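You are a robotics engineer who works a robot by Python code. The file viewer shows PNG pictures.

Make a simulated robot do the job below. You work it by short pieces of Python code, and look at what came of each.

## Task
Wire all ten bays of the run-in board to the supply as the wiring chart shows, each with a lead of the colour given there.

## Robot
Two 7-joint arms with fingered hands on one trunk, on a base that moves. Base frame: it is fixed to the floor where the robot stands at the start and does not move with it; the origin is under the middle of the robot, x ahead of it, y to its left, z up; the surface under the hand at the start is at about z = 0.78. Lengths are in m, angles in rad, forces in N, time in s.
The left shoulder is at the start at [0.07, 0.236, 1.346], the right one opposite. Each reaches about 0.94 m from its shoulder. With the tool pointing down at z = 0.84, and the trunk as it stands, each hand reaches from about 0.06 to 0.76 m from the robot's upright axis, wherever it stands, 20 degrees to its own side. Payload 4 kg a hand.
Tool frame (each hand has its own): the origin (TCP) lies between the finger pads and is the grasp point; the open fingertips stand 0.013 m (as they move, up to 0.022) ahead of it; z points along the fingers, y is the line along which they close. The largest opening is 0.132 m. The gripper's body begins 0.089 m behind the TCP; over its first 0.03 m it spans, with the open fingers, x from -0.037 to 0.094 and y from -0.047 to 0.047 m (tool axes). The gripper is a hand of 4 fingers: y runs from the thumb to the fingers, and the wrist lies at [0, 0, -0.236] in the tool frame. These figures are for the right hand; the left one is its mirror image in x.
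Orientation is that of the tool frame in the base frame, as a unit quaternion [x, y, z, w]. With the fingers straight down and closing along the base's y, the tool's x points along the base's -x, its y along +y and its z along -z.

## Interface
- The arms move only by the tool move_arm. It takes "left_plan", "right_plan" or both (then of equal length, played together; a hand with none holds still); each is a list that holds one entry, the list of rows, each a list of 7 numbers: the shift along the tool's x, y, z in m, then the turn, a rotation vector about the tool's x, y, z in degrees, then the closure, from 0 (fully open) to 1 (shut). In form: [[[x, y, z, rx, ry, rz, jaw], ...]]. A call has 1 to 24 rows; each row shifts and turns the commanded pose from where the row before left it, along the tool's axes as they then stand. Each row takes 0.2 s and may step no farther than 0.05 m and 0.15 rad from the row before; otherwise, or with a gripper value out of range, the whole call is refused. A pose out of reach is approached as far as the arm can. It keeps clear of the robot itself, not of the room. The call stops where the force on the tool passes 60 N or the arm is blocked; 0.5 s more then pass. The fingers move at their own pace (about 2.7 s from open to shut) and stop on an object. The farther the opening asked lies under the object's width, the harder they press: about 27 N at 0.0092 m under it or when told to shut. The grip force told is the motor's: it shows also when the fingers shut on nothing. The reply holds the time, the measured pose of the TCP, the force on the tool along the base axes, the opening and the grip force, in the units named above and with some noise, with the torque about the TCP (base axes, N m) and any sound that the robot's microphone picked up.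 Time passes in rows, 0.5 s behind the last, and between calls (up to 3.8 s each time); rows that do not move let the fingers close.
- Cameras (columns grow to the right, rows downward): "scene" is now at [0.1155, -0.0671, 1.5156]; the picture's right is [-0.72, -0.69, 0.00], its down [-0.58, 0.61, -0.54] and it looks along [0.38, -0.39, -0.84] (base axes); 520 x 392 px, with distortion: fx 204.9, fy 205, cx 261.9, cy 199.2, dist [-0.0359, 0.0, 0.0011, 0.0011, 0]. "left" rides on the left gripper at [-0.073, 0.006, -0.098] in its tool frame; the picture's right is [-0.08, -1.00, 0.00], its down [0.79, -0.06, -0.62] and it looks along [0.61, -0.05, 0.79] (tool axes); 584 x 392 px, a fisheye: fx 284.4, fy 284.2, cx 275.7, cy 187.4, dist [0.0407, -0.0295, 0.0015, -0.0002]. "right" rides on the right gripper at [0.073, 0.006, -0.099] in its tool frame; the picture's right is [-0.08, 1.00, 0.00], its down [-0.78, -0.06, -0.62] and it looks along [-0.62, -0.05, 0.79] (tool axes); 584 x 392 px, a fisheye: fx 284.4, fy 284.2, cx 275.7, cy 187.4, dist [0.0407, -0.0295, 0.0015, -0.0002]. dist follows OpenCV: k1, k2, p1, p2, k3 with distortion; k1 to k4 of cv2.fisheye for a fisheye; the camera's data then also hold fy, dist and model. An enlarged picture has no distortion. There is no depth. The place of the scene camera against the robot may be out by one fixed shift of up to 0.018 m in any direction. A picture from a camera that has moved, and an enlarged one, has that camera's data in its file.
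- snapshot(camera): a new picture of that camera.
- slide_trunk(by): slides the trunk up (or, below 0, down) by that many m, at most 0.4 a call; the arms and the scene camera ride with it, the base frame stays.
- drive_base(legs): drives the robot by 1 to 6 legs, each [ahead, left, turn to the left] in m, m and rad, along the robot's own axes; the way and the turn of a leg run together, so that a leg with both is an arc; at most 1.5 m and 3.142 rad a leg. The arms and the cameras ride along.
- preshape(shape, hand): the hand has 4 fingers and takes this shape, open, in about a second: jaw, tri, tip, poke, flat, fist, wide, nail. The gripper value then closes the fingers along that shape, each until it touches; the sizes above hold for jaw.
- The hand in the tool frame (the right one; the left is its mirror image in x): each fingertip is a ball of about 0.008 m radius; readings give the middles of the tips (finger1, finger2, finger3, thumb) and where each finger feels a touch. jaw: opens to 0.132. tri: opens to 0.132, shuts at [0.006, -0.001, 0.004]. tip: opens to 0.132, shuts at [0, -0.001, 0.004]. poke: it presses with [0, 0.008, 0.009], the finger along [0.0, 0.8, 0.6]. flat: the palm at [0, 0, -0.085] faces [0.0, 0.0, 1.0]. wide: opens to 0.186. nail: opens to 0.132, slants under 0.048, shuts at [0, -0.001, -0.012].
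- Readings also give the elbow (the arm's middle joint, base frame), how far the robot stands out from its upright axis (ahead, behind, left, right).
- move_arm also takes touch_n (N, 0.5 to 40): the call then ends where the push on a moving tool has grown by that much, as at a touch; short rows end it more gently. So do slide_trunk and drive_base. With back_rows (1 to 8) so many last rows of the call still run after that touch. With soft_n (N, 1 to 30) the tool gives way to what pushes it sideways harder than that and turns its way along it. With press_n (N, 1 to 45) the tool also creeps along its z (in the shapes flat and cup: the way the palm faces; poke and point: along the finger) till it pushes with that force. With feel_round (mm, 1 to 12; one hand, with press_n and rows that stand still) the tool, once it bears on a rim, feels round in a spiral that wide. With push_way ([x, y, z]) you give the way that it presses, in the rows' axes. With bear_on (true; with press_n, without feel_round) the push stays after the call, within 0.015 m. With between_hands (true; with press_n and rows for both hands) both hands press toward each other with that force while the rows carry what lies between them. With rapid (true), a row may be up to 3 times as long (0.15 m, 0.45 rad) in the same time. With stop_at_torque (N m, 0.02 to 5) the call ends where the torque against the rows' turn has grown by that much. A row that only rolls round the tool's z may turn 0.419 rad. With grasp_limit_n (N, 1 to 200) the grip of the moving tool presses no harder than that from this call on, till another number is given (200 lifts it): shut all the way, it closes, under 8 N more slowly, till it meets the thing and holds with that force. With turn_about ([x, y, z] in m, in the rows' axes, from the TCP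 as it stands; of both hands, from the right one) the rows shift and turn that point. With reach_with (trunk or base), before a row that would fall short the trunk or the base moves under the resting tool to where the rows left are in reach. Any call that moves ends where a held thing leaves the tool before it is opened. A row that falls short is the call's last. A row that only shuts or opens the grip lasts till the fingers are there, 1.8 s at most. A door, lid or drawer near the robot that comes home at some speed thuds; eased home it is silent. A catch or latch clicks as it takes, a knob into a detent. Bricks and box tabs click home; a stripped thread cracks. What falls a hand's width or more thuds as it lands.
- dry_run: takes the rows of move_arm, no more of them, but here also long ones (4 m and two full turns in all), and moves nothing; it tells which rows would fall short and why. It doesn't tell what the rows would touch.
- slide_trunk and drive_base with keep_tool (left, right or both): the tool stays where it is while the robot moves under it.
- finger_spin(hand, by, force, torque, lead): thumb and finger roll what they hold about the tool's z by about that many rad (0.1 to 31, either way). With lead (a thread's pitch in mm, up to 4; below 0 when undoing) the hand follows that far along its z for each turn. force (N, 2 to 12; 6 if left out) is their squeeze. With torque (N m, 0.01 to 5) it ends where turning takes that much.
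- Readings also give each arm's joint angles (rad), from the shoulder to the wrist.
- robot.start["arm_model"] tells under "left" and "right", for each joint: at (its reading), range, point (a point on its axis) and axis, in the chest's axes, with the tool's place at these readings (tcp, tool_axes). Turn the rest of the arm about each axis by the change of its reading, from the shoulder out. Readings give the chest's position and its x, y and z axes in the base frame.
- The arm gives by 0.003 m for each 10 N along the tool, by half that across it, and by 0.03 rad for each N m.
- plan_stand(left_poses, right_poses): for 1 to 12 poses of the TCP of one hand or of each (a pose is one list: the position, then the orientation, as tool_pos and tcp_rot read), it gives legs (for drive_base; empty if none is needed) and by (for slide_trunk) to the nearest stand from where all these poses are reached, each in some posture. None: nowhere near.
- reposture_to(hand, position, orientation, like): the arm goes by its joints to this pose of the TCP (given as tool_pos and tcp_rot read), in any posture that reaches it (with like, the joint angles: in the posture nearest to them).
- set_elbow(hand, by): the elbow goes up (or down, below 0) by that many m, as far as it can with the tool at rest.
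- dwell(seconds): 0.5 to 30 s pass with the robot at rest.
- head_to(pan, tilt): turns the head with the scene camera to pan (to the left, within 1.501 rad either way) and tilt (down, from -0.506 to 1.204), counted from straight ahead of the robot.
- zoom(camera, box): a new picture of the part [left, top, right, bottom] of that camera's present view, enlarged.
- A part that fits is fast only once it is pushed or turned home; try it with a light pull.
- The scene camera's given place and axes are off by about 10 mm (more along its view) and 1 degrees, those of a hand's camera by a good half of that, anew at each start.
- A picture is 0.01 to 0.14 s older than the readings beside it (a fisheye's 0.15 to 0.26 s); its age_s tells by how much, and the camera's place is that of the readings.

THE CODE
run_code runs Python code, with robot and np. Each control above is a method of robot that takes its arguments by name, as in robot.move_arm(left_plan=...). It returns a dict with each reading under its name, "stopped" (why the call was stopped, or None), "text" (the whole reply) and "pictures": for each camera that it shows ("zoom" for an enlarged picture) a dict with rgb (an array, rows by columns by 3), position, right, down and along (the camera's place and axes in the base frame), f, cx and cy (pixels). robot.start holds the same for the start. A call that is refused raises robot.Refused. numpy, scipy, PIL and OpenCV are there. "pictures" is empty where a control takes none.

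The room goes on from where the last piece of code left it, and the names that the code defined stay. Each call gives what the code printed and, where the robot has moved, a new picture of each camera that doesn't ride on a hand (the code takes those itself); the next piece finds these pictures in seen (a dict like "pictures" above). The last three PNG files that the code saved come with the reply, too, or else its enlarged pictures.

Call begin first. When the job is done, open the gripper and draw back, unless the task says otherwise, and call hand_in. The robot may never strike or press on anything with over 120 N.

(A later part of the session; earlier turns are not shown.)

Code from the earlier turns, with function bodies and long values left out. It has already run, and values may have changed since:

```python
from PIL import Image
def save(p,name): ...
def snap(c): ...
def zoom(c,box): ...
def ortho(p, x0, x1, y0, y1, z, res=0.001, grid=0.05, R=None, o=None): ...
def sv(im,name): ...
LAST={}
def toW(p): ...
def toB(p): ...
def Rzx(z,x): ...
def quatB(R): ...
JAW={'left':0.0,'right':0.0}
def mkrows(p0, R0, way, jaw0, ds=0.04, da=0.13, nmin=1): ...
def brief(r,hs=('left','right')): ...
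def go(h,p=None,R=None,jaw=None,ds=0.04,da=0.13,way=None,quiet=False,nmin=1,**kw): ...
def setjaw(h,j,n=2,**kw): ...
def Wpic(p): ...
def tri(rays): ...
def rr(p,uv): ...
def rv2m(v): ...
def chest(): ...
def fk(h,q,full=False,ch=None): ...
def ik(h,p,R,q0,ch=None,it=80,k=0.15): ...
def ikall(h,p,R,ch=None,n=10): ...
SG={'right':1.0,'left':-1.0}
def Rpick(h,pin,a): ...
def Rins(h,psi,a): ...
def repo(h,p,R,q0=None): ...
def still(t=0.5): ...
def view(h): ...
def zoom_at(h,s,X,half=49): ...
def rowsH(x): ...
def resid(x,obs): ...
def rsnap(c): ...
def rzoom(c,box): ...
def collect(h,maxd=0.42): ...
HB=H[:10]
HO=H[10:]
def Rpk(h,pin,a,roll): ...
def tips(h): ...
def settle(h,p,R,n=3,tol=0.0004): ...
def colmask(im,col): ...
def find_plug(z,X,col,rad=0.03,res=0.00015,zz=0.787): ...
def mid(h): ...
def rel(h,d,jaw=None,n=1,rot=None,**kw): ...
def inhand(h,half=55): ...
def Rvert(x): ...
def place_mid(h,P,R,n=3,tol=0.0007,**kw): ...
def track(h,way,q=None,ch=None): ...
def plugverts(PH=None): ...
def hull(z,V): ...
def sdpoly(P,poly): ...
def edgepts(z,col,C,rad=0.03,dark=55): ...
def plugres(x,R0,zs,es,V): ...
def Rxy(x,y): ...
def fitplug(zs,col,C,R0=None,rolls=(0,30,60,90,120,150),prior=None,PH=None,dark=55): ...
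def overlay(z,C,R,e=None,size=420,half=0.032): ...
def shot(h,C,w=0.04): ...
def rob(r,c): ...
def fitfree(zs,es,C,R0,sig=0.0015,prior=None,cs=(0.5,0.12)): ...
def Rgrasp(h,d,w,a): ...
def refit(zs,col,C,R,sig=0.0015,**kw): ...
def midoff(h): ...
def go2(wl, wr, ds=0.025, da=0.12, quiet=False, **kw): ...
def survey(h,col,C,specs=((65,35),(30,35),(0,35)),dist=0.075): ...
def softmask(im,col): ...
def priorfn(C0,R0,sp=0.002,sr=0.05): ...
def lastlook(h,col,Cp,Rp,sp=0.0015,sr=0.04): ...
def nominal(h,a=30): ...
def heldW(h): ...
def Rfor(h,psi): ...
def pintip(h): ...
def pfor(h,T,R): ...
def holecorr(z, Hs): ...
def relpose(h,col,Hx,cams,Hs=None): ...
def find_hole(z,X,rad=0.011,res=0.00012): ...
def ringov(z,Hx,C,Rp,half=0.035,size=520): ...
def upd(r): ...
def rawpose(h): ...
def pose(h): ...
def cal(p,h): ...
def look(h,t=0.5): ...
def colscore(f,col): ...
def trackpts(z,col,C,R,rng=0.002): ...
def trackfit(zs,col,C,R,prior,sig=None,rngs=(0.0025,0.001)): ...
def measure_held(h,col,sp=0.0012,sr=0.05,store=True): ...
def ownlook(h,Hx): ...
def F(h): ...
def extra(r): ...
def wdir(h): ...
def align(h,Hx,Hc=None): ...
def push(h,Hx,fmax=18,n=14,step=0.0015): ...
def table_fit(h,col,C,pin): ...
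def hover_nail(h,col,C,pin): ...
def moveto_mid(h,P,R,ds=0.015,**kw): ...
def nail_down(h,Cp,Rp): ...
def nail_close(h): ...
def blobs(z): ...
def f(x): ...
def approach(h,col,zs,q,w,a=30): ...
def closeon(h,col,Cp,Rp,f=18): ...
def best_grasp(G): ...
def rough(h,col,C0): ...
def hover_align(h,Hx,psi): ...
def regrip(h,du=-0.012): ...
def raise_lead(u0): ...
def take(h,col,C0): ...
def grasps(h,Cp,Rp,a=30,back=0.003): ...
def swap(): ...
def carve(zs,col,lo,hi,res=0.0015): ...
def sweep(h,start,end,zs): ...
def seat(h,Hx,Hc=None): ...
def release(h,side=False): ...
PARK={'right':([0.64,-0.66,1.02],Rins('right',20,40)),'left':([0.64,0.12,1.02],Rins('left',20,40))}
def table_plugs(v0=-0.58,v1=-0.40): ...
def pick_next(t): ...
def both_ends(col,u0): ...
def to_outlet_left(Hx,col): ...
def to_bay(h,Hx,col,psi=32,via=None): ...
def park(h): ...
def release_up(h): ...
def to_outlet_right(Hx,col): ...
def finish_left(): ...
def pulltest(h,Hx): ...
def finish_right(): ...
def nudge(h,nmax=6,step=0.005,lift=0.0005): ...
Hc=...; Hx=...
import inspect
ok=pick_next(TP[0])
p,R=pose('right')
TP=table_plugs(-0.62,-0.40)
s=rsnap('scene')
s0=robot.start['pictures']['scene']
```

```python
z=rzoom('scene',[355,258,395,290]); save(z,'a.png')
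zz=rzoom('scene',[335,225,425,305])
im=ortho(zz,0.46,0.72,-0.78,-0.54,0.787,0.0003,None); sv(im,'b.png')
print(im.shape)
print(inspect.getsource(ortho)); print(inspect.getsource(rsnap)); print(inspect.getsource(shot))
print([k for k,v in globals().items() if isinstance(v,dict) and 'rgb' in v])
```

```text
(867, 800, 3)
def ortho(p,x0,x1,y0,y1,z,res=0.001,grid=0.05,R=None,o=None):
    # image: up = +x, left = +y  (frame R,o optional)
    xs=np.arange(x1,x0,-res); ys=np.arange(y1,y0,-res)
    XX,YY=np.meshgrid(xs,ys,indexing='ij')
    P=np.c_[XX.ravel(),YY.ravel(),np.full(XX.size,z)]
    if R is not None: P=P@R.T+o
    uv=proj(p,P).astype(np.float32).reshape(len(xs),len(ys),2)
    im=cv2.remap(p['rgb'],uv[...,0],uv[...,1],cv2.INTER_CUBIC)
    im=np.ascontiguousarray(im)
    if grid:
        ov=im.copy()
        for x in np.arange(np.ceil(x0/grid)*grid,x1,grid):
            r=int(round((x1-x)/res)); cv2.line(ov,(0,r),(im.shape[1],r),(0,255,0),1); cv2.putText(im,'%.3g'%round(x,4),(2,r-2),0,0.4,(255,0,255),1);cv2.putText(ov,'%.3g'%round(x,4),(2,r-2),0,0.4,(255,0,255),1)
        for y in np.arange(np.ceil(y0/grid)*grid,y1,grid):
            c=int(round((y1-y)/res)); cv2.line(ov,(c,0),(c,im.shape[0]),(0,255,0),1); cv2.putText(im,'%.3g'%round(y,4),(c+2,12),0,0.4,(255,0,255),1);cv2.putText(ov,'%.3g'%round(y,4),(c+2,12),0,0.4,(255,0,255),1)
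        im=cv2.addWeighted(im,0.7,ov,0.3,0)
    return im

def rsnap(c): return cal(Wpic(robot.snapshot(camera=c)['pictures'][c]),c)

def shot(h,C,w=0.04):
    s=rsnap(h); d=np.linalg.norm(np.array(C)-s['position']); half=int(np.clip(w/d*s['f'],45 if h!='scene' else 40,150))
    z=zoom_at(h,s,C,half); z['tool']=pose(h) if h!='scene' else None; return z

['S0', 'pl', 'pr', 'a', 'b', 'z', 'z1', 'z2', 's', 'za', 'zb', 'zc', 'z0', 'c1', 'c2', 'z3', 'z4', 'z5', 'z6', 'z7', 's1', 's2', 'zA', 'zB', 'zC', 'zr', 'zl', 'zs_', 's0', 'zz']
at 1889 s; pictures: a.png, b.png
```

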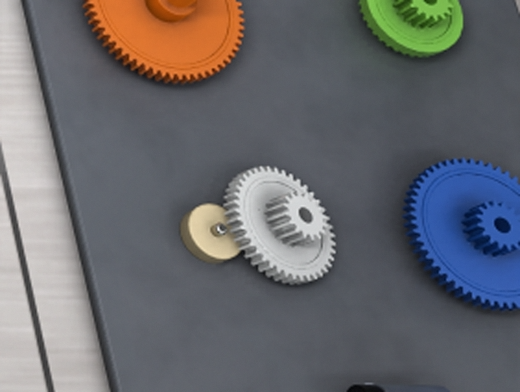

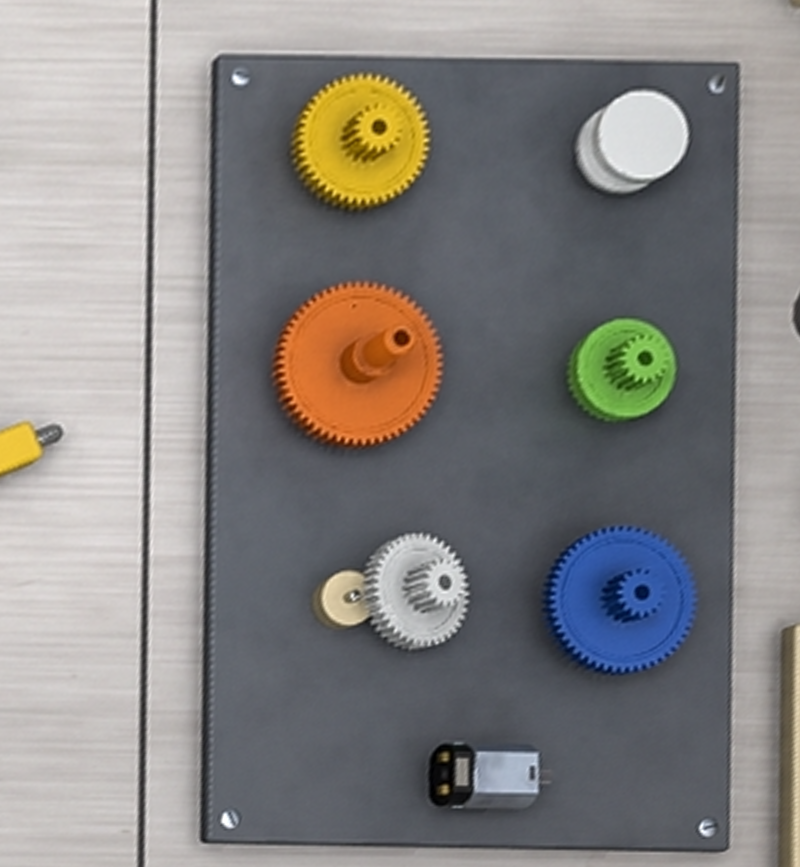

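```python
col,c,d=TP[0]
d0=np.array([np.sin(np.radians(6)),-np.cos(np.radians(6)),0])
R=Rvert(SG['right']*d0)
for nm,t in (('f1',[0.028,0.111,0]),('f3',[-0.028,0.111,0]),('thumb',[0,-0.06,0])): print(nm,(np.r_[c,0.78]+R@np.array(t)).round(3))
h='right'
r=go('right',[max(c[0],0.52),-0.50,0.95],R,ds=0.035,quiet=True)
r=go(h,way=[([c[0],c[1],0.90],R,0.83),([c[0],c[1],0.825],R,0.83)],ds=0.03,quiet=True); setjaw(h,0.83,6)
Cp,Rp,im=table_fit(h,col,c,d)
sv(im,'a.png'); save(rzoom('scene',[290,215,440,330]),'c.png'); print(LAST['right_shape'], tips('right'))
```

```text
f1 [ 0.475 -0.575  0.78 ]
f3 [ 0.469 -0.52   0.78 ]
thumb [ 0.642 -0.53   0.78 ]
table plug [ 0.5836 -0.5371  0.7849] pin [ 0.364 -0.931  0.002] cost 1.47
nail [[ 0.4838 -0.5713  0.8366]
 [ 0.5637 -0.5397  0.8357]
 [ 0.4781 -0.5254  0.8357]
 [ 0.6027 -0.5359  0.8374]]
at 1895 s; pictures: scene, a.png, c.png
```

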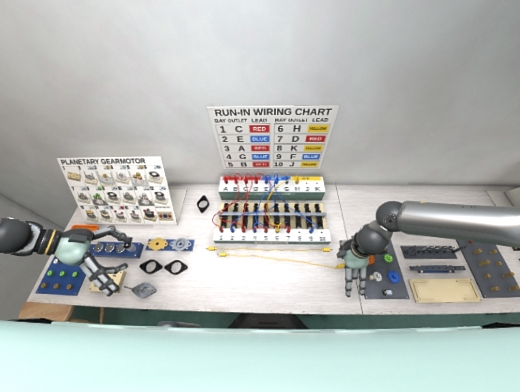

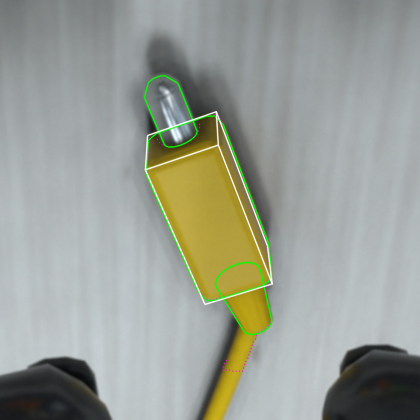

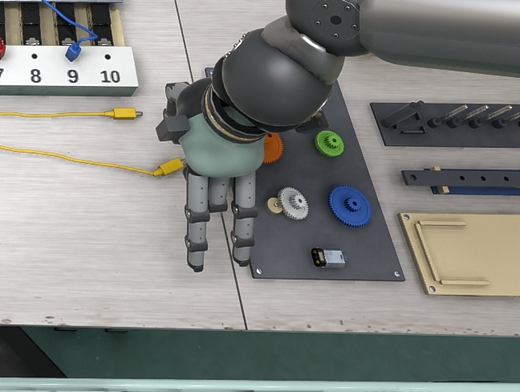

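```python
d0=np.array([np.sin(np.radians(11)),-np.cos(np.radians(11)),0])
Rp2=Rxy(d0,np.cross([0,0,1.],d0))
z=nail_down('right',Cp,Rp2); print(tips('right'))
z1=shot('right',mid('right'),0.06)
if mid('right')[2]<0.7898:
    z2=nail_close('right'); sv(np.hstack([z1['rgb'],z2['rgb']]),'a.png')
else: save(z1,'a.png')
```

```text
True mid [ 0.5844 -0.5379  0.7891] touch [None, None, None, [-0.0004, -0.0209, -0.0032]] [None, None, None, [-0.0001, -0.0206, -0.0028]]
[[ 0.4886 -0.5805  0.7898]
 [ 0.5652 -0.5416  0.7884]
 [ 0.4786 -0.5353  0.7885]
 [ 0.6037 -0.5342  0.7899]]
closed w 0.0079 g 6.1 [[0.0233, 0.0959, 0.0012], [-0.0006, 0.0046, -0.0114], [-0.0231, 0.0946, -0.0002], [0.0004, -0.0076, -0.0123]] mid [ 0.5846 -0.538   0.7909]
lifted w 0.0079 g 5.5 [None, [-0.0014, 0.0053, -0.0112], None, [0.0004, -0.007, -0.013]] None
at 1904 s; pictures: scene, a.png
```

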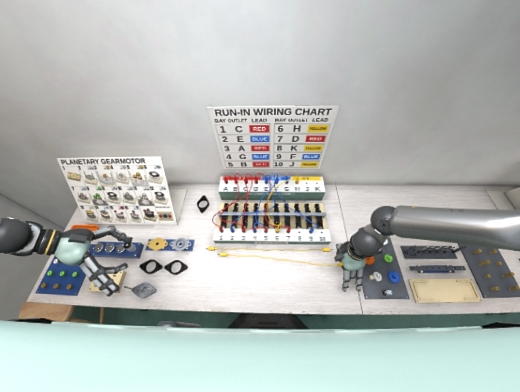

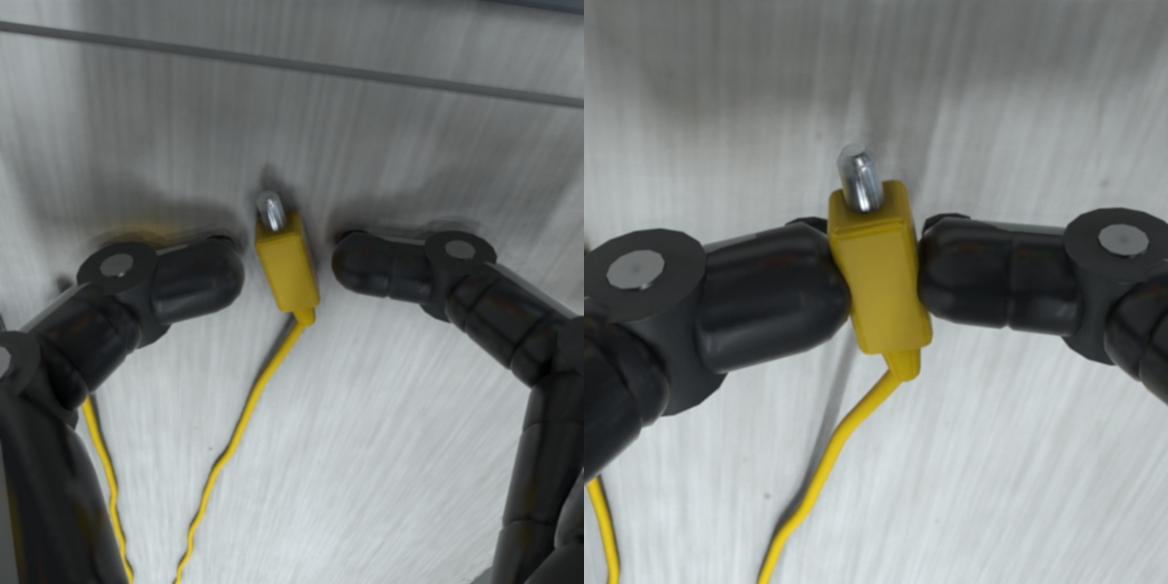

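```python
r=rel('right',[0,0.01,0.04],n=4)
ok=both_ends('yellow',0.585); print(ok, LAST['left_width'],LAST['right_width'])
```

```text
right w 0.0078
rough [ 0.5692 -0.1593  0.8966]
costs [np.float64(12.28), np.float64(12.28), np.float64(12.28)] C [ 0.5771 -0.1945  0.8828] d [ 0.0091  0.0273 -0.9996] n [ 0.9621 -0.2729  0.0013] [[-0.0, -0.3, 0.2], [-0.2, -0.2, 0.2], [-0.5, 0.1, -0.4]]
w [-0.96  0.27 -0.  ] z [ 0.49 -0.11 -0.87] err 0.0 margin 0.14 dev 0.86 cam [ 0.455 -0.164  0.933]
w [0.27 0.96 0.03] z [-0.13 -0.46 -0.88] err 0.0 margin 0.47 dev 0.71 cam [ 0.609 -0.075  0.937]
fit 16.32 [ 0.577  -0.1942  0.8831] [ 0.0027  0.0497 -0.9988] [ 0.9714 -0.2374 -0.0092] [[-0.1, -0.4, 0.2], [-0.2, -0.2, 0.1], [-0.4, 0.2, -0.6], [0.0, -0.0, 0.0]]
shift (plug frame) [-0.7  0.7  1.1] rot [-0.4  0.1 -1.7] cost 1.73
corr [ 0.1 -0.6  0.5]
w 0.0095 g 17.5 [None, [-0.0002, 0.0051, 0.004], None, [0.0008, -0.0069, 0.0033]]
left held c [-0.4 -1.4  7.3] a=28.6 yaw=-2.8 tip [-11.   -2.5  26.7] pinch in plug [-3.3 -0.9  1.4] cost 0.63 n 100
left held c [-0.1 -1.5  7.7] a=27.6 yaw=-3.0 tip [-10.3  -2.6  27.4] pinch in plug [-3.6 -0.9  1.8] cost 0.48 n 102
before release 0.0098 0.0077 [-0.1  0.1 -0.1] [-0.  -0.3 -0.2]
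rough [ 0.5984 -0.3078  0.8823]
costs [np.float64(5.9), np.float64(5.9), np.float64(12.32)] C [ 0.5983 -0.306   0.8809] d [-0.0013  0.0431 -0.9991] n [ 1.     -0.0085 -0.0017] [[-0.3, 0.9, 0.2], [0.5, -0.1, 0.5], [-0.5, -0.2, -0.8]]
w [-1.    0.01  0.  ] z [ 0.5   0.03 -0.87] err 0.0 margin 0.21 dev 1.14 cam [ 0.473 -0.305  0.932]
w [-0.01 -1.   -0.04] z [ 0.    0.54 -0.84] err 0.0 margin 0.44 dev 0.43 cam [ 0.595 -0.434  0.926]
fit 8.09 [ 0.598 -0.306  0.88 ] [-0.0033  0.0414 -0.9991] [ 0.9998 -0.0184 -0.0041] [[0.0, 0.9, 1.1], [0.8, -0.0, 1.3], [-0.2, 0.0, -0.0], [-0.2, -0.1, -0.4]]
shift (plug frame) [ 0.  -1.2 -0.5] rot [ 1.  -1.  -0.1] cost 2.09
corr [-0.6 -0.5 -0.2]
w 0.0083 g 18.0 [None, [-0.0004, 0.0058, 0.0036], None, [-0.0001, -0.0058, 0.0028]]
right held c [1.3 0.6 6.4] a=30.9 yaw=-2.8 tip [12.7 -0.5 25.4] pinch in plug [-3.  -1.6  0.2] cost 0.39 n 84
right held c [1.3 0.6 6.3] a=31.0 yaw=-2.9 tip [12.7 -0.5 25.3] pinch in plug [-2.9 -1.6  0.3] cost 0.32 n 84
True 0.0098 0.008
at 2000 s; pictures: scene, b.png, a.png
```

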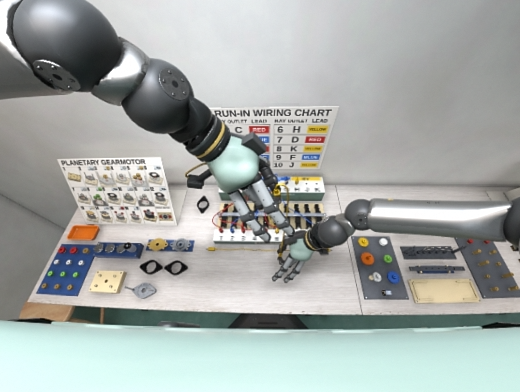

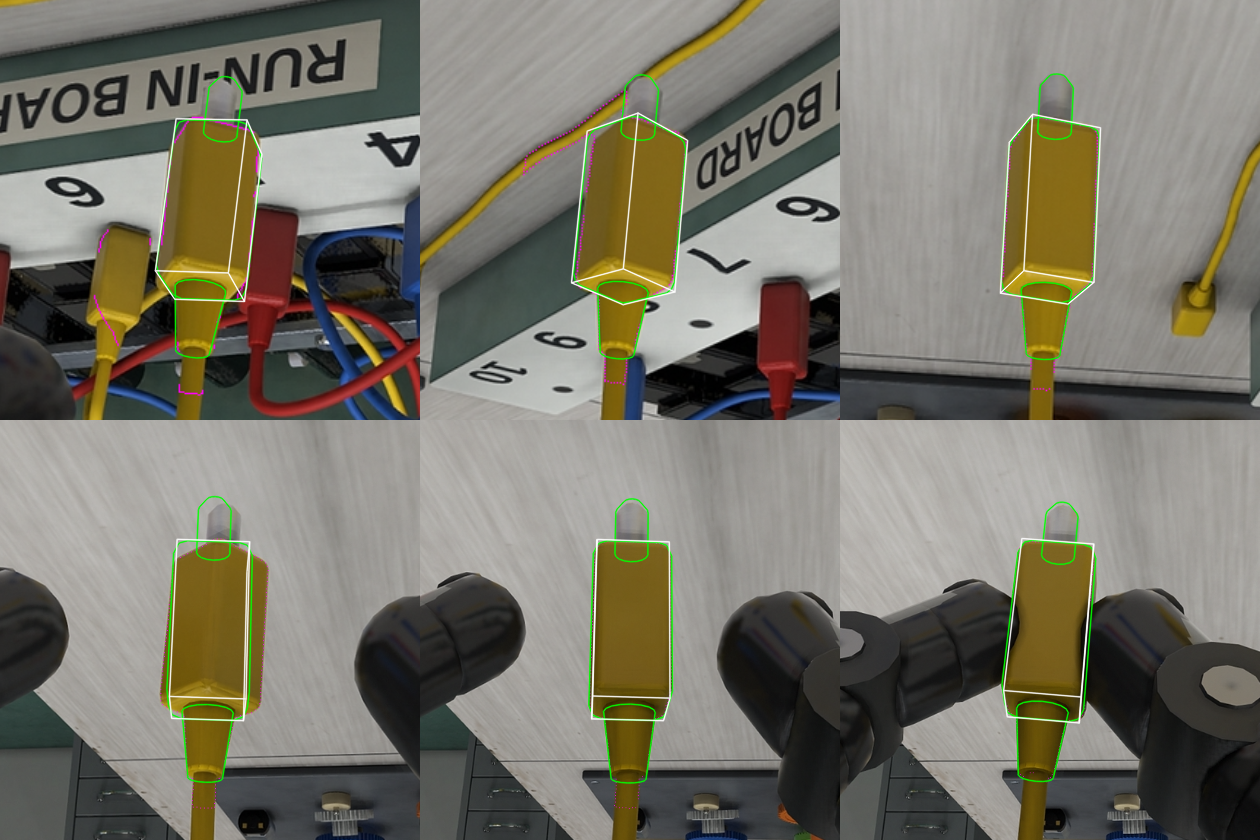

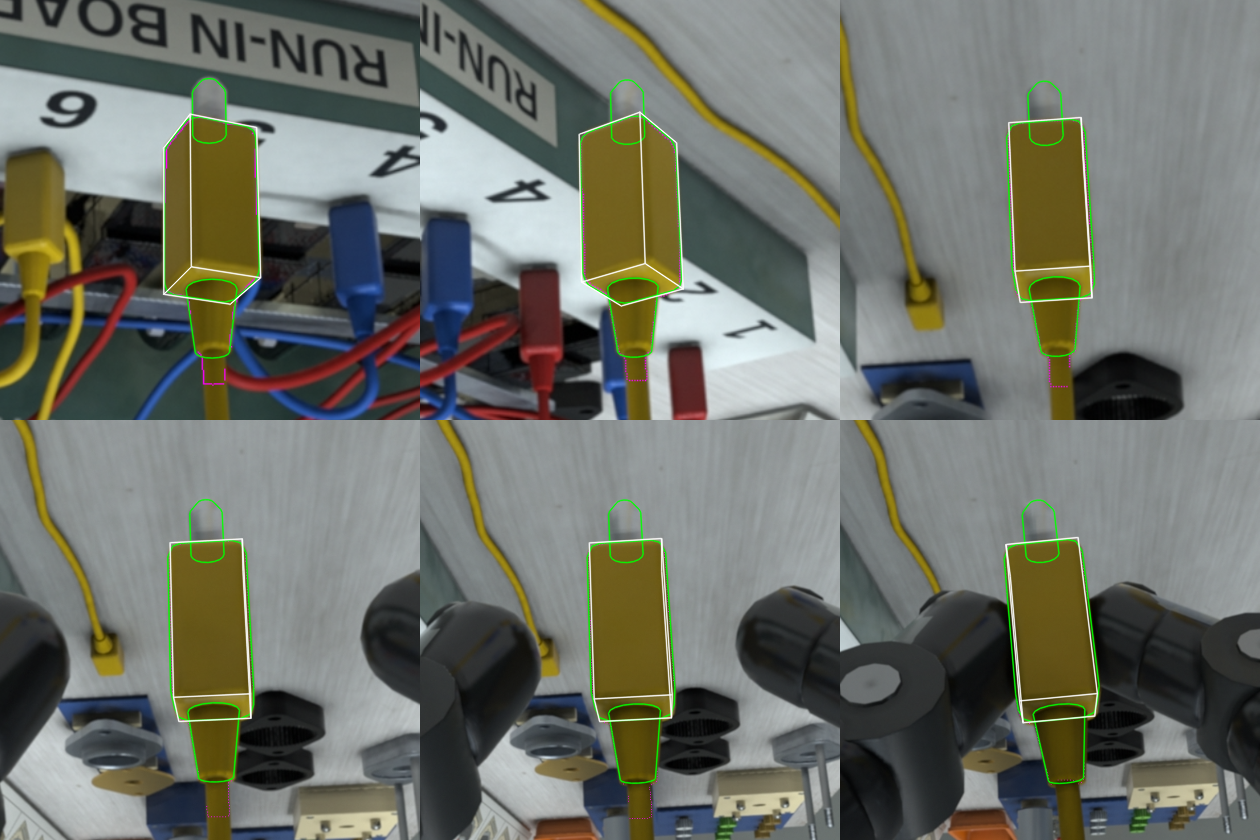

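```python
Hx=HO[8];Hc=to_outlet_right(Hx,'yellow'); print(Hc)
```

```text
right held c [1.7 0.7 5.6] a=31.4 yaw=-3.5 tip [13.3 -0.6 24.5] pinch in plug [-2.5 -1.6  1. ] cost 0.36 n 112
hole corr [-0.1  0.7  0.6] tip-hole [ 1.2  2.1 11.2] axis [ 0.001  0.007 -1.   ] F [-0.  -0.1 -0.2]
[ 0.9219 -0.4365  0.8527]
at 2010 s; pictures: scene, a.png, b.png
```

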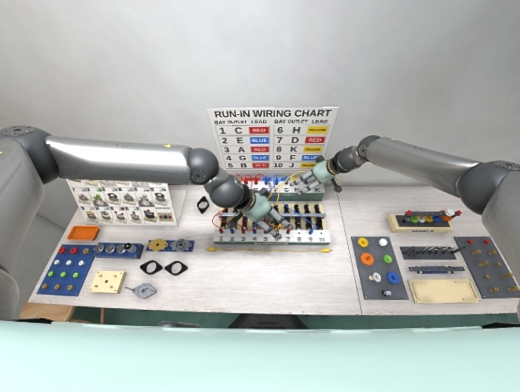

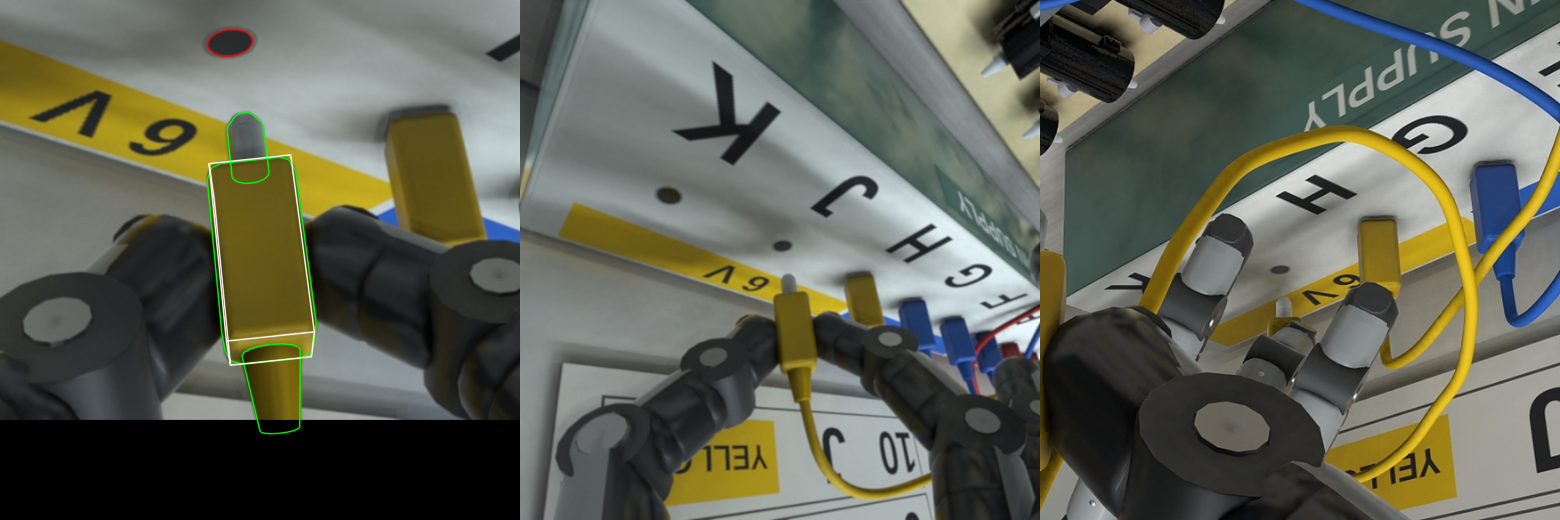

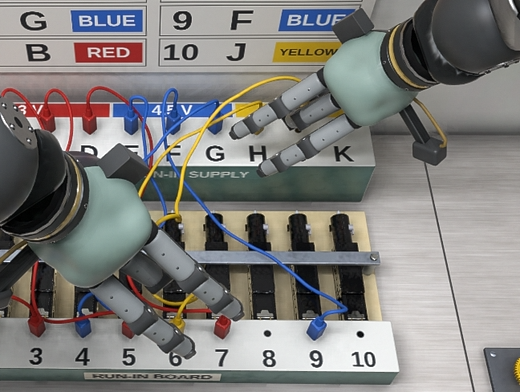

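```python
ok=seat('right',Hx,Hc); print(ok)
if ok:
    release('right'); park('right'); Hx=HB[9]; Hc=to_bay('left',Hx,'yellow',35); print(Hc)
```

```text
hole corr [-0.4  0.4 -0.1] tip-hole [-0.2 -0.   4. ] axis [-0.     0.006 -1.   ] F [ 0.2 -0.2 -0.1]
touch True tip-hole [-1.4 -0.1 -2.4] [ 0.4  0.6 -0.1]
push depth/force: ['-2.3/2.6', '-3.4/3.8', '-4.1/4.9', '-3.7/6.3', '-5.2/8.6', '-6.1/9.5', '-6.5/10.6', '-9.2/8.5 heard: snap'] F [0.7 0.7 8.5] tip [ 0.1  0.9 -9.2]
pull: ['-8.5/5.2', '-9.5/3.2', '-10.3/1.4', '-10.3/-0.7', '-9.4/-2.6']
rest F [2.4 0.9 4.2] [-0.2  0.1 -9. ]
True
left held c [-0.1 -1.6  7.6] a=26.9 yaw=-4.6 tip [-10.1  -3.3  27.4] pinch in plug [-3.5 -1.   1.7] cost 0.32 n 96
hole corr [ 0.1 -0.   0.1] tip-hole [ 1.5 -0.2 11.3] axis [ 0.002  0.    -1.   ] F [-0.1  0.   0.4]
[ 0.7061 -0.4778  0.8163]
at 2047 s; pictures: scene, a.png, b.png
```

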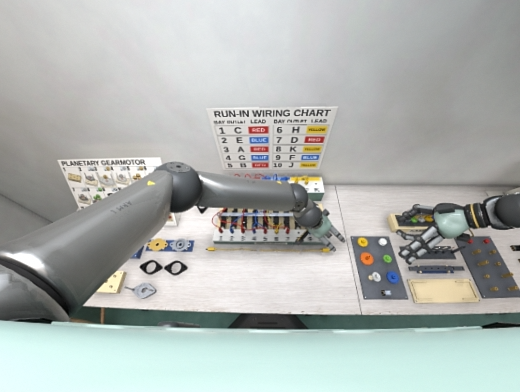

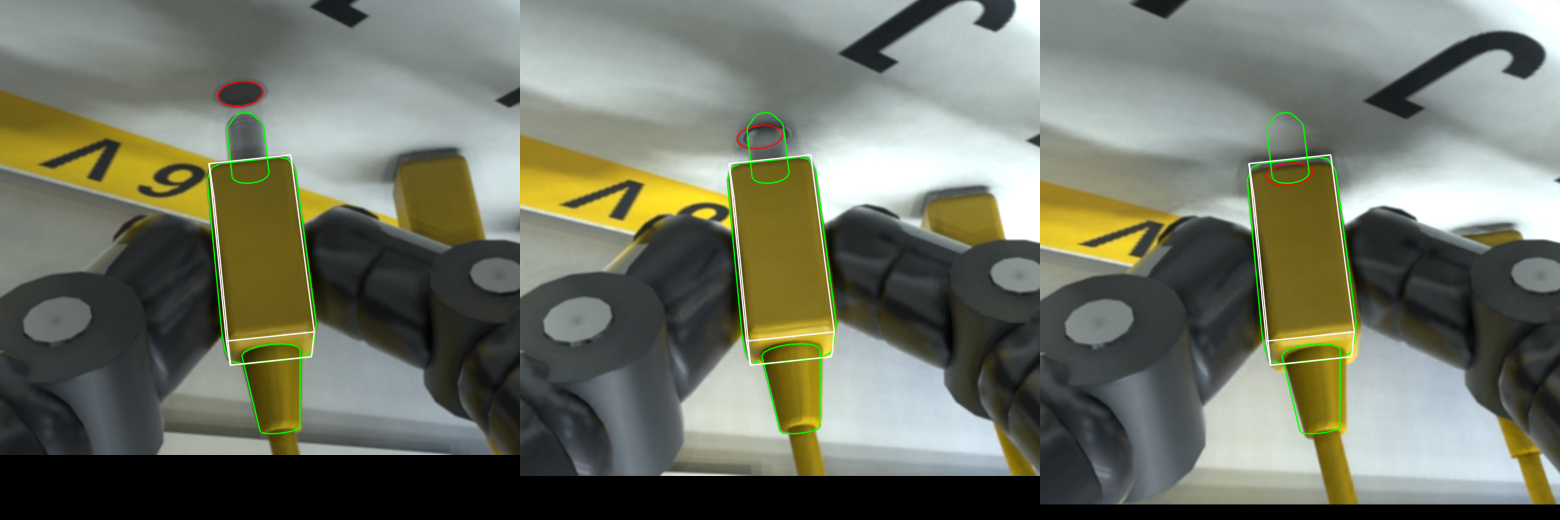

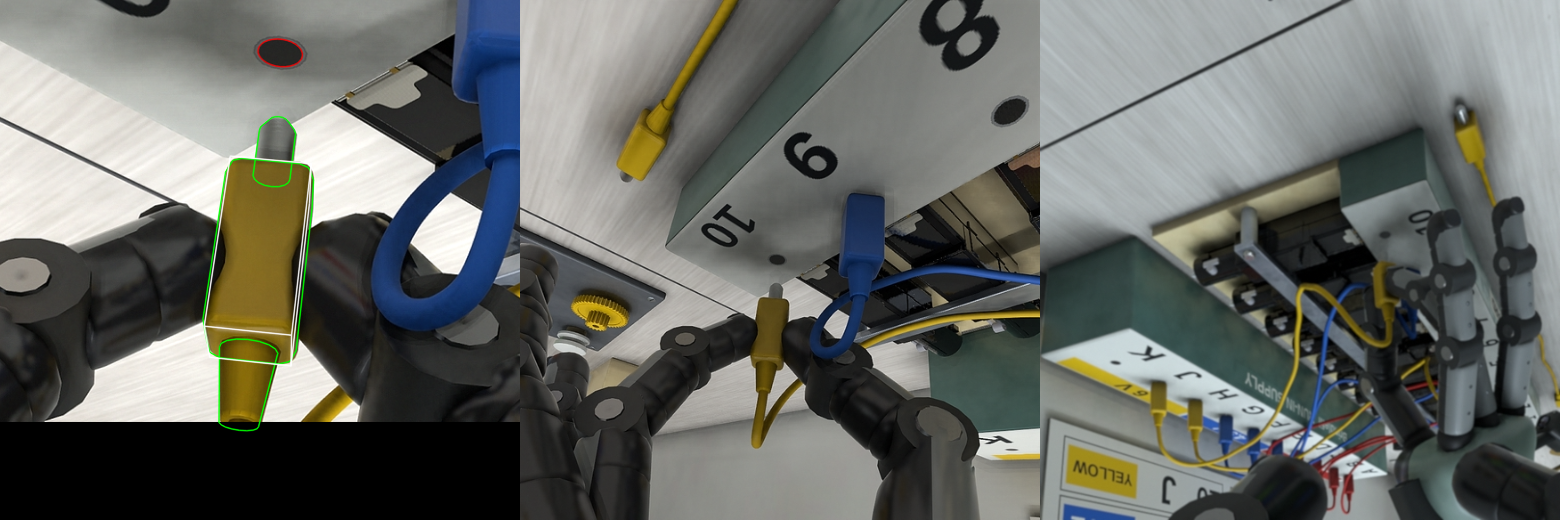

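```python
ok=seat('left',Hx,Hc); print(ok)
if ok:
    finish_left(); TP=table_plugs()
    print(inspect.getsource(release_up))
```

```text
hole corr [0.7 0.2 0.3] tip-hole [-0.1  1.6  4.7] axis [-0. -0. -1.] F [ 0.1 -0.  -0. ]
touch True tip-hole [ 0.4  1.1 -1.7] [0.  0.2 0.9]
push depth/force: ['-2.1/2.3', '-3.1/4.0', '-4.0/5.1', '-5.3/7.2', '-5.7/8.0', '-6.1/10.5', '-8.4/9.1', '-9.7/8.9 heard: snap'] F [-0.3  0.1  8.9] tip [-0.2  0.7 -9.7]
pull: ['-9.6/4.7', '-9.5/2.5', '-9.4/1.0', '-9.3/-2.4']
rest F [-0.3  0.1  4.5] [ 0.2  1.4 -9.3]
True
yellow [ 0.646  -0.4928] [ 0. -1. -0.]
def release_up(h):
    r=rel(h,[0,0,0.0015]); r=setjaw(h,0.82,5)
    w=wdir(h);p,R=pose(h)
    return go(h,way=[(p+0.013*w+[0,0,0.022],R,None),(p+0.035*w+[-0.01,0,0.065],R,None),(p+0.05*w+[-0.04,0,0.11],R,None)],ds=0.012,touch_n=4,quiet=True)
at 2078 s; pictures: scene, a.png, b.png, c.png
```

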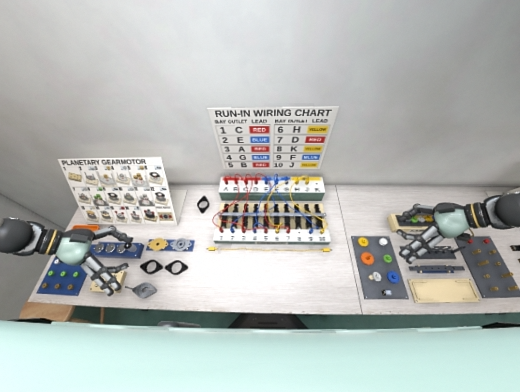

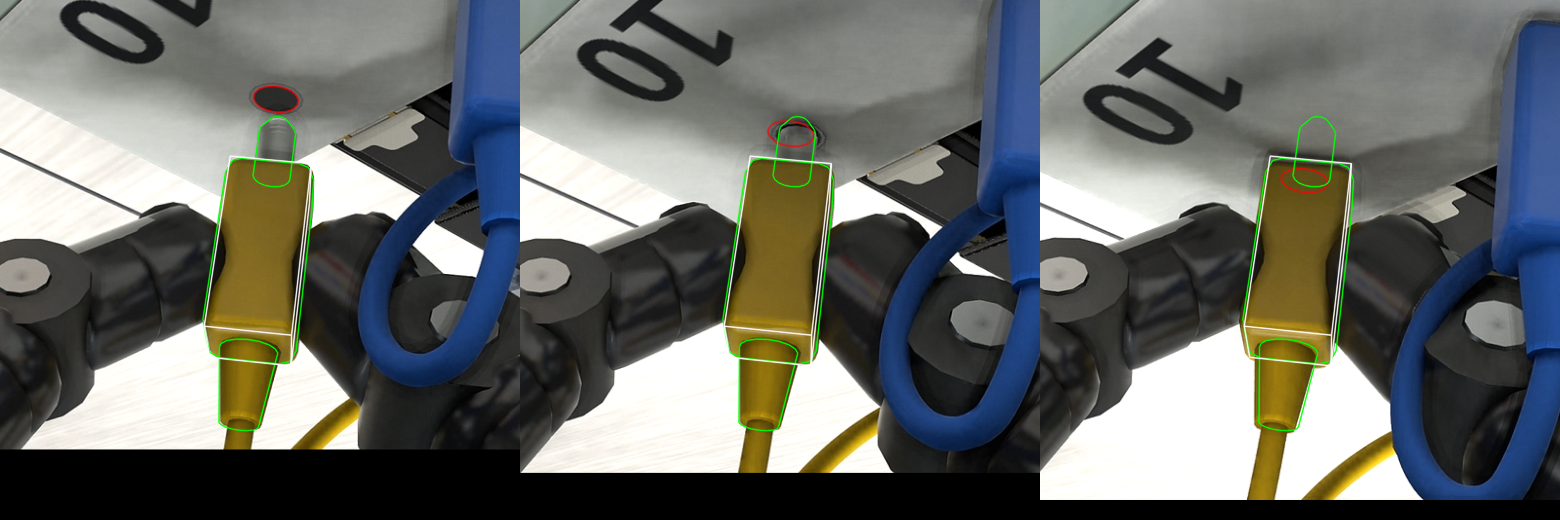

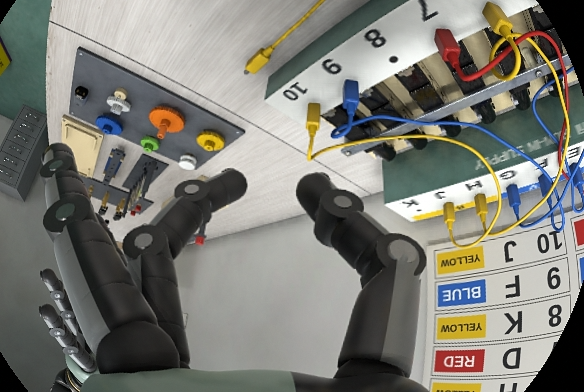

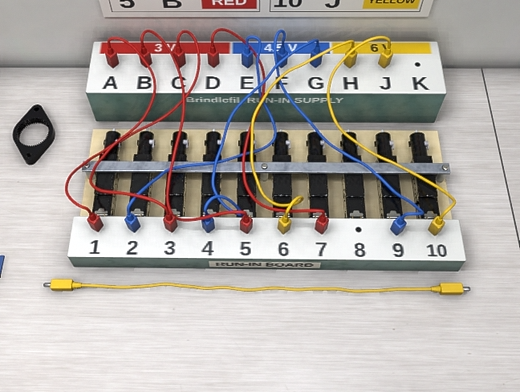

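```python
h='right'
R=Rvert(SG['right']*np.array([0,-1.,0])); print(R.round(2))
r=go('right',[0.56,-0.48,0.97],R,ds=0.035,quiet=True)
upd(robot.preshape(shape='jaw',hand='right')); JAW['right']=0
r=go('right',[0.575,-0.445,0.875],R,jaw=0,ds=0.02,quiet=True); look('right'); print(tips('right'))
z=shot('right',[0.65,-0.46,0.785],0.07); zs=shot('scene',[0.65,-0.46,0.785],0.08)
a=ortho(z,0.61,0.70,-0.53,-0.40,0.7805,0.0002,0.01); b=ortho(z,0.61,0.70,-0.53,-0.40,0.816,0.0002,0.01)
sv(np.hstack([a,b]),'a.png'); save(rsnap('right'),'b.png')
```

```text
[[ 0. -1.  0.]
 [-1. -0.  0.]
 [ 0. -0. -1.]]
[[ 0.5012 -0.4661  0.8691]
 [ 0.5021 -0.4433  0.871 ]
 [ 0.502  -0.4204  0.8701]
 [ 0.6517 -0.4429  0.872 ]]
at 2083 s; pictures: scene, a.png, b.png
```

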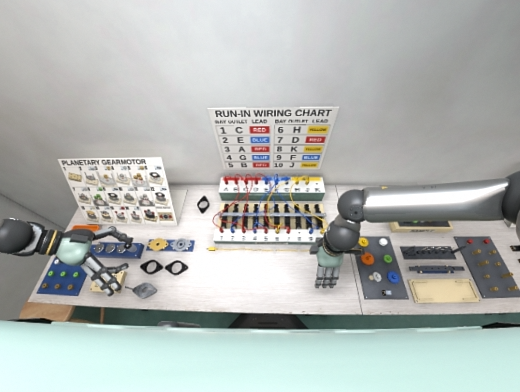

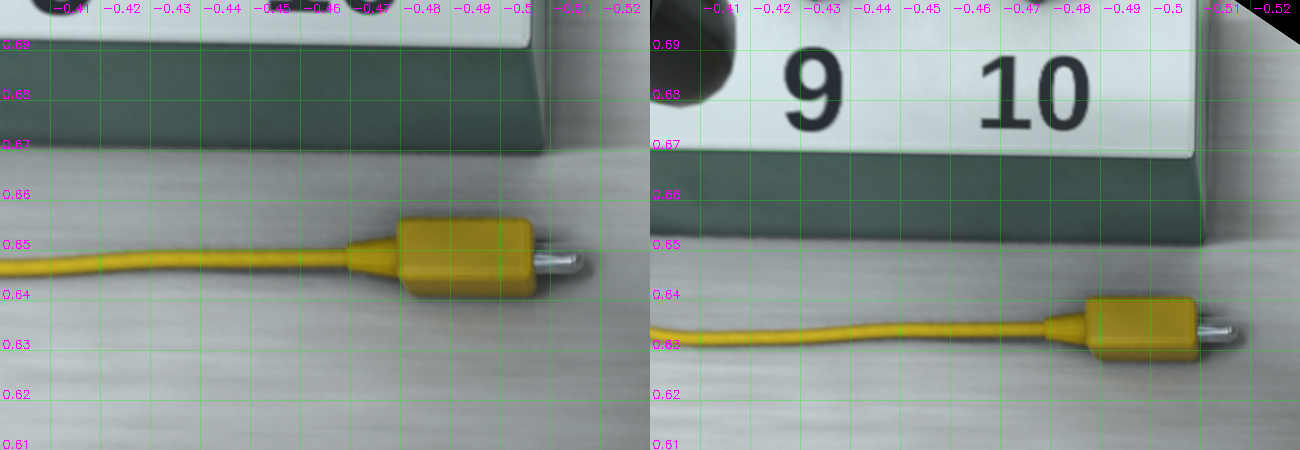

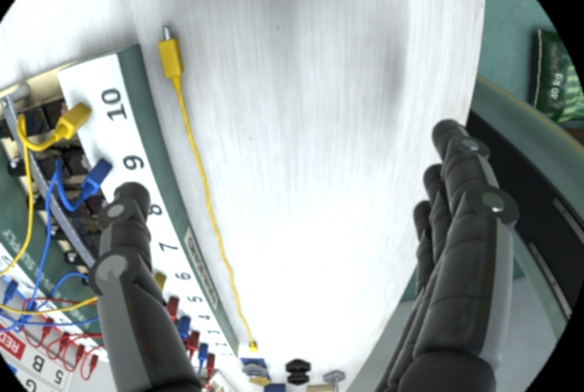

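```python
def thumb_to(P,**k):
    look('right'); t=tips('right')[3]; d=np.array(P)-t
    return rel('right',d,**k)
r=thumb_to([0.650,-0.492,0.835],n=5); r=thumb_to([0.6555,-0.492,0.825],n=3); look('right'); print(tips('right')[3])
t=tips('right')[3]
r=rel('right',[0.6555-t[0],-0.492-t[1],-0.036],n=16,touch_n=1.5); look('right'); print(r['stopped'],tips('right'),LAST['right_touch'],F('right'))
z1=shot('right',[0.648,-0.492,0.785],0.05)
if tips('right')[3][2]<0.803:
    r=rel('right',[-0.02,0,-0.001],n=8); look('right'); print(r['stopped'],tips('right')[3],LAST['right_touch'],F('right'))
z2=shot('right',[0.64,-0.492,0.785],0.05)
sv(np.hstack([z1['rgb'],z2['rgb']]),'a.png')
```

```text
[ 0.656  -0.4934  0.8252]
stopped in row 14 (right hand): the force on the tool changed by as much as was asked; the commanded pose now lies on the row's line, as far along as the tool got [[ 0.5037 -0.515   0.7965]
 [ 0.5047 -0.4922  0.7983]
 [ 0.5045 -0.4693  0.7975]
 [ 0.6543 -0.4919  0.7998]] [None, None, None, [0.0003, -0.0737, 0.0124]] [-0.3903  0.3665  1.25  ]
None [ 0.6352 -0.4914  0.7993] [None, None, None, [-0.0002, -0.0748, 0.0118]] [ 0.5068 -0.1725  3.1   ]
at 2094 s; pictures: scene, a.png
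```

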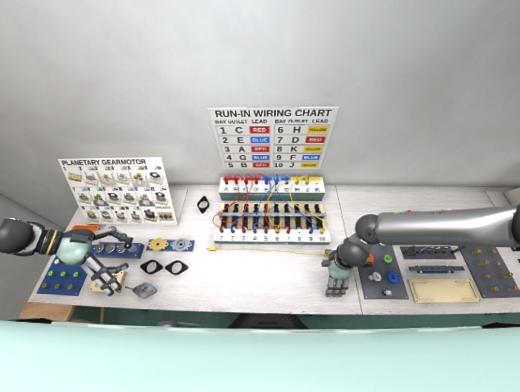

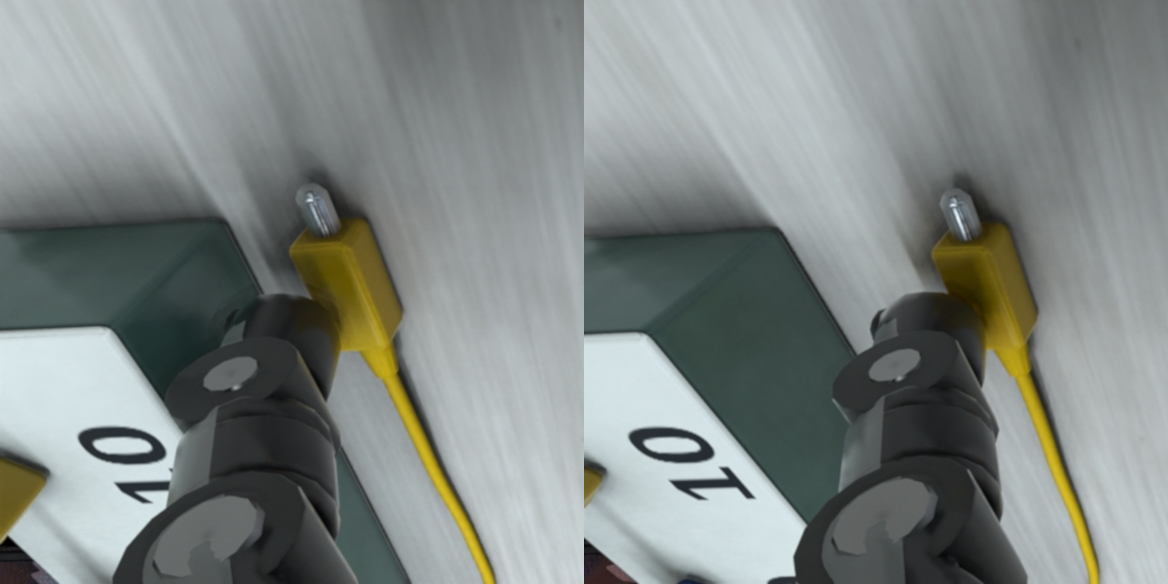

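```python
r=rel('right',[-0.042,0.006,0.0],n=12); look('right'); print(r['stopped'],tips('right')[3],LAST['right_touch'],F('right'))
r=rel('right',[0,0,0.04],n=4)
p,R=pose('right')
r=go('right',way=[([p[0],p[1],0.95],R,None),(*PARK['right'],None)],ds=0.035,quiet=True)
TP=table_plugs(-0.60,-0.40); save(rzoom('scene',[195,165,400,310]),'c.png')
```

```text
None [ 0.5923 -0.4853  0.7998] [None, None, None, [-0.0006, -0.0744, 0.0125]] [ 1.0789 -0.5658  2.77  ]
yellow [ 0.5821 -0.4865] [-0.17 -0.99  0.  ]
at 2101 s; pictures: scene, c.png
```

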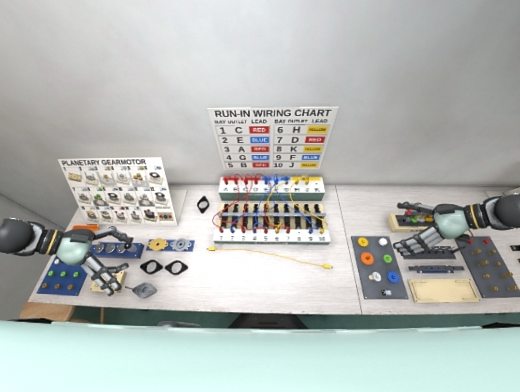

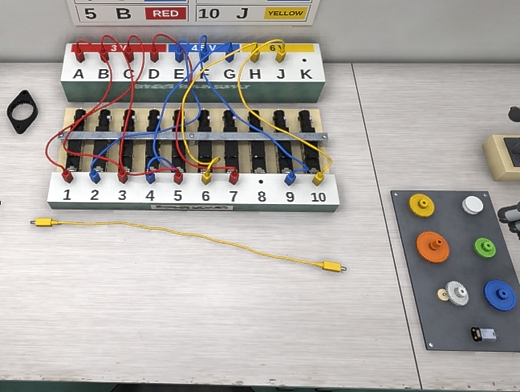

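```python
ok=pick_next(TP[0]); print(ok, pose('right')[0], LAST['right_width'])
if ok and LAST['right_width']>0.005:
    Image.open('a.png').save('c.png')
    ok=both_ends('yellow',0.575); print(ok, LAST['left_width'],LAST['right_width'])
```

```text
table plug [ 0.582  -0.4874  0.7852] pin [-0.172 -0.985 -0.023] cost 1.62
True mid [ 0.5812 -0.4861  0.7893] touch [None, [-0.0007, 0.0176, -0.0027], [-0.0224, 0.1007, -0.0031], [-0.0003, -0.0216, -0.0029]] [None, [-0.0009, 0.0188, -0.0036], [-0.0229, 0.1003, -0.0029], [0.0002, -0.0204, -0.0035]]
closed w 0.0085 g 6.2 [[0.0232, 0.0957, 0.0016], [0.0006, 0.0044, -0.0113], [-0.0229, 0.0949, 0.0], [0.0001, -0.0072, -0.0129]] mid [ 0.5804 -0.4854  0.7904]
lifted w 0.0085 g 6.0 [None, [-0.0004, 0.0047, -0.0103], None, [0.0003, -0.0071, -0.0133]] None
True [ 0.58   -0.4845  0.802 ] 0.0085
right w 0.008
rough [ 0.5752 -0.1612  0.9059]
costs [np.float64(5.6), np.float64(5.6), np.float64(5.6)] C [ 0.5736 -0.1557  0.9039] d [-0.0003 -0.0312 -0.9995] n [ 0.9959  0.0903 -0.0031] [[-0.3, -0.7, -0.1], [0.4, 0.4, -0.4], [0.7, -0.0, 0.2]]
w [-1.   -0.09  0.  ] z [ 0.5   0.02 -0.87] err 0.0247 margin 0.0 dev 1.23 cam [ 0.449 -0.167  0.955]
w [-0.09  1.   -0.03] z [ 0.04 -0.52 -0.85] err 0.0 margin 0.27 dev 0.35 cam [ 0.56  -0.029  0.951]
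fit 7.07 [ 0.5738 -0.1561  0.9039] [-0.0001 -0.0306 -0.9995] [ 0.996   0.0896 -0.0028] [[-0.3, -0.5, -0.2], [0.3, 0.4, -0.6], [0.5, 0.0, -0.0], [-0.0, -0.0, 0.1]]
shift (plug frame) [0.8 0.1 0.1] rot [-0.   2.1  0. ] cost 2.65
corr [ 1.1 -0.8  1. ]
w 0.0083 g 18.3 [None, [0.0005, 0.0043, 0.0039], None, [0.0006, -0.0072, 0.0028]]
left held c [-1.6 -1.4  8.4] a=30.9 yaw=-2.6 tip [-12.9  -2.4  27.4] pinch in plug [-4.8 -0.7  0.8] cost 0.43 n 90
left held c [-1.3 -1.4  8.8] a=30.1 yaw=-2.7 tip [-12.4  -2.5  28. ] pinch in plug [-5.1 -0.7  1.1] cost 0.40 n 97
before release 0.0079 0.0071 [ 0.1  0.2 -0.4] [-0.   0.2  0. ]
rough [ 0.6117 -0.3098  0.8862]
costs [np.float64(6.81), np.float64(6.82), np.float64(13.13)] C [ 0.6107 -0.3033  0.8831] d [-0.2436  0.2321 -0.9417] n [0.6768 0.7362 0.0064] [[0.1, 0.5, 0.9], [0.3, -0.4, -0.5], [0.4, -0.2, -0.5]]
w [-0.68 -0.74 -0.01] z [ 0.13  0.57 -0.81] err 0.0 margin 0.39 dev 0.46 cam [ 0.537 -0.406  0.931]
w [ 0.69 -0.64 -0.34] z [-0.56  0.52 -0.65] err 0.0 margin 0.39 dev 1.3 cam [ 0.709 -0.396  0.888]
fit 10.09 [ 0.6101 -0.3033  0.8827] [-0.2446  0.23   -0.9419] [0.6773 0.7357 0.0038] [[0.4, 0.3, 1.5], [0.8, -0.5, 0.0], [1.1, -0.1, -0.1], [-0.3, 0.1, -0.3]]
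shift (plug frame) [-0.7 -0.  -0. ] rot [-0.2 -0.2 -0.8] cost 2.39
corr [ 1.1  1.1 -1.2]
w 0.0079 g 17.7 [None, [0.0, 0.0068, 0.0044], None, [-0.0004, -0.0057, 0.0021]]
right held c [1.8 0.3 7.6] a=31.1 yaw=-2.7 tip [13.2 -0.7 26.6] pinch in plug [-3.6 -1.7 -0.2] cost 0.74 n 103
right held c [1.7 0.3 7.7] a=31.1 yaw=-2.7 tip [13.2 -0.8 26.7] pinch in plug [-3.7 -1.7 -0.3] cost 0.80 n 107
True 0.0084 0.0079
at 2201 s; pictures: scene, c.png, b.png, a.png
```

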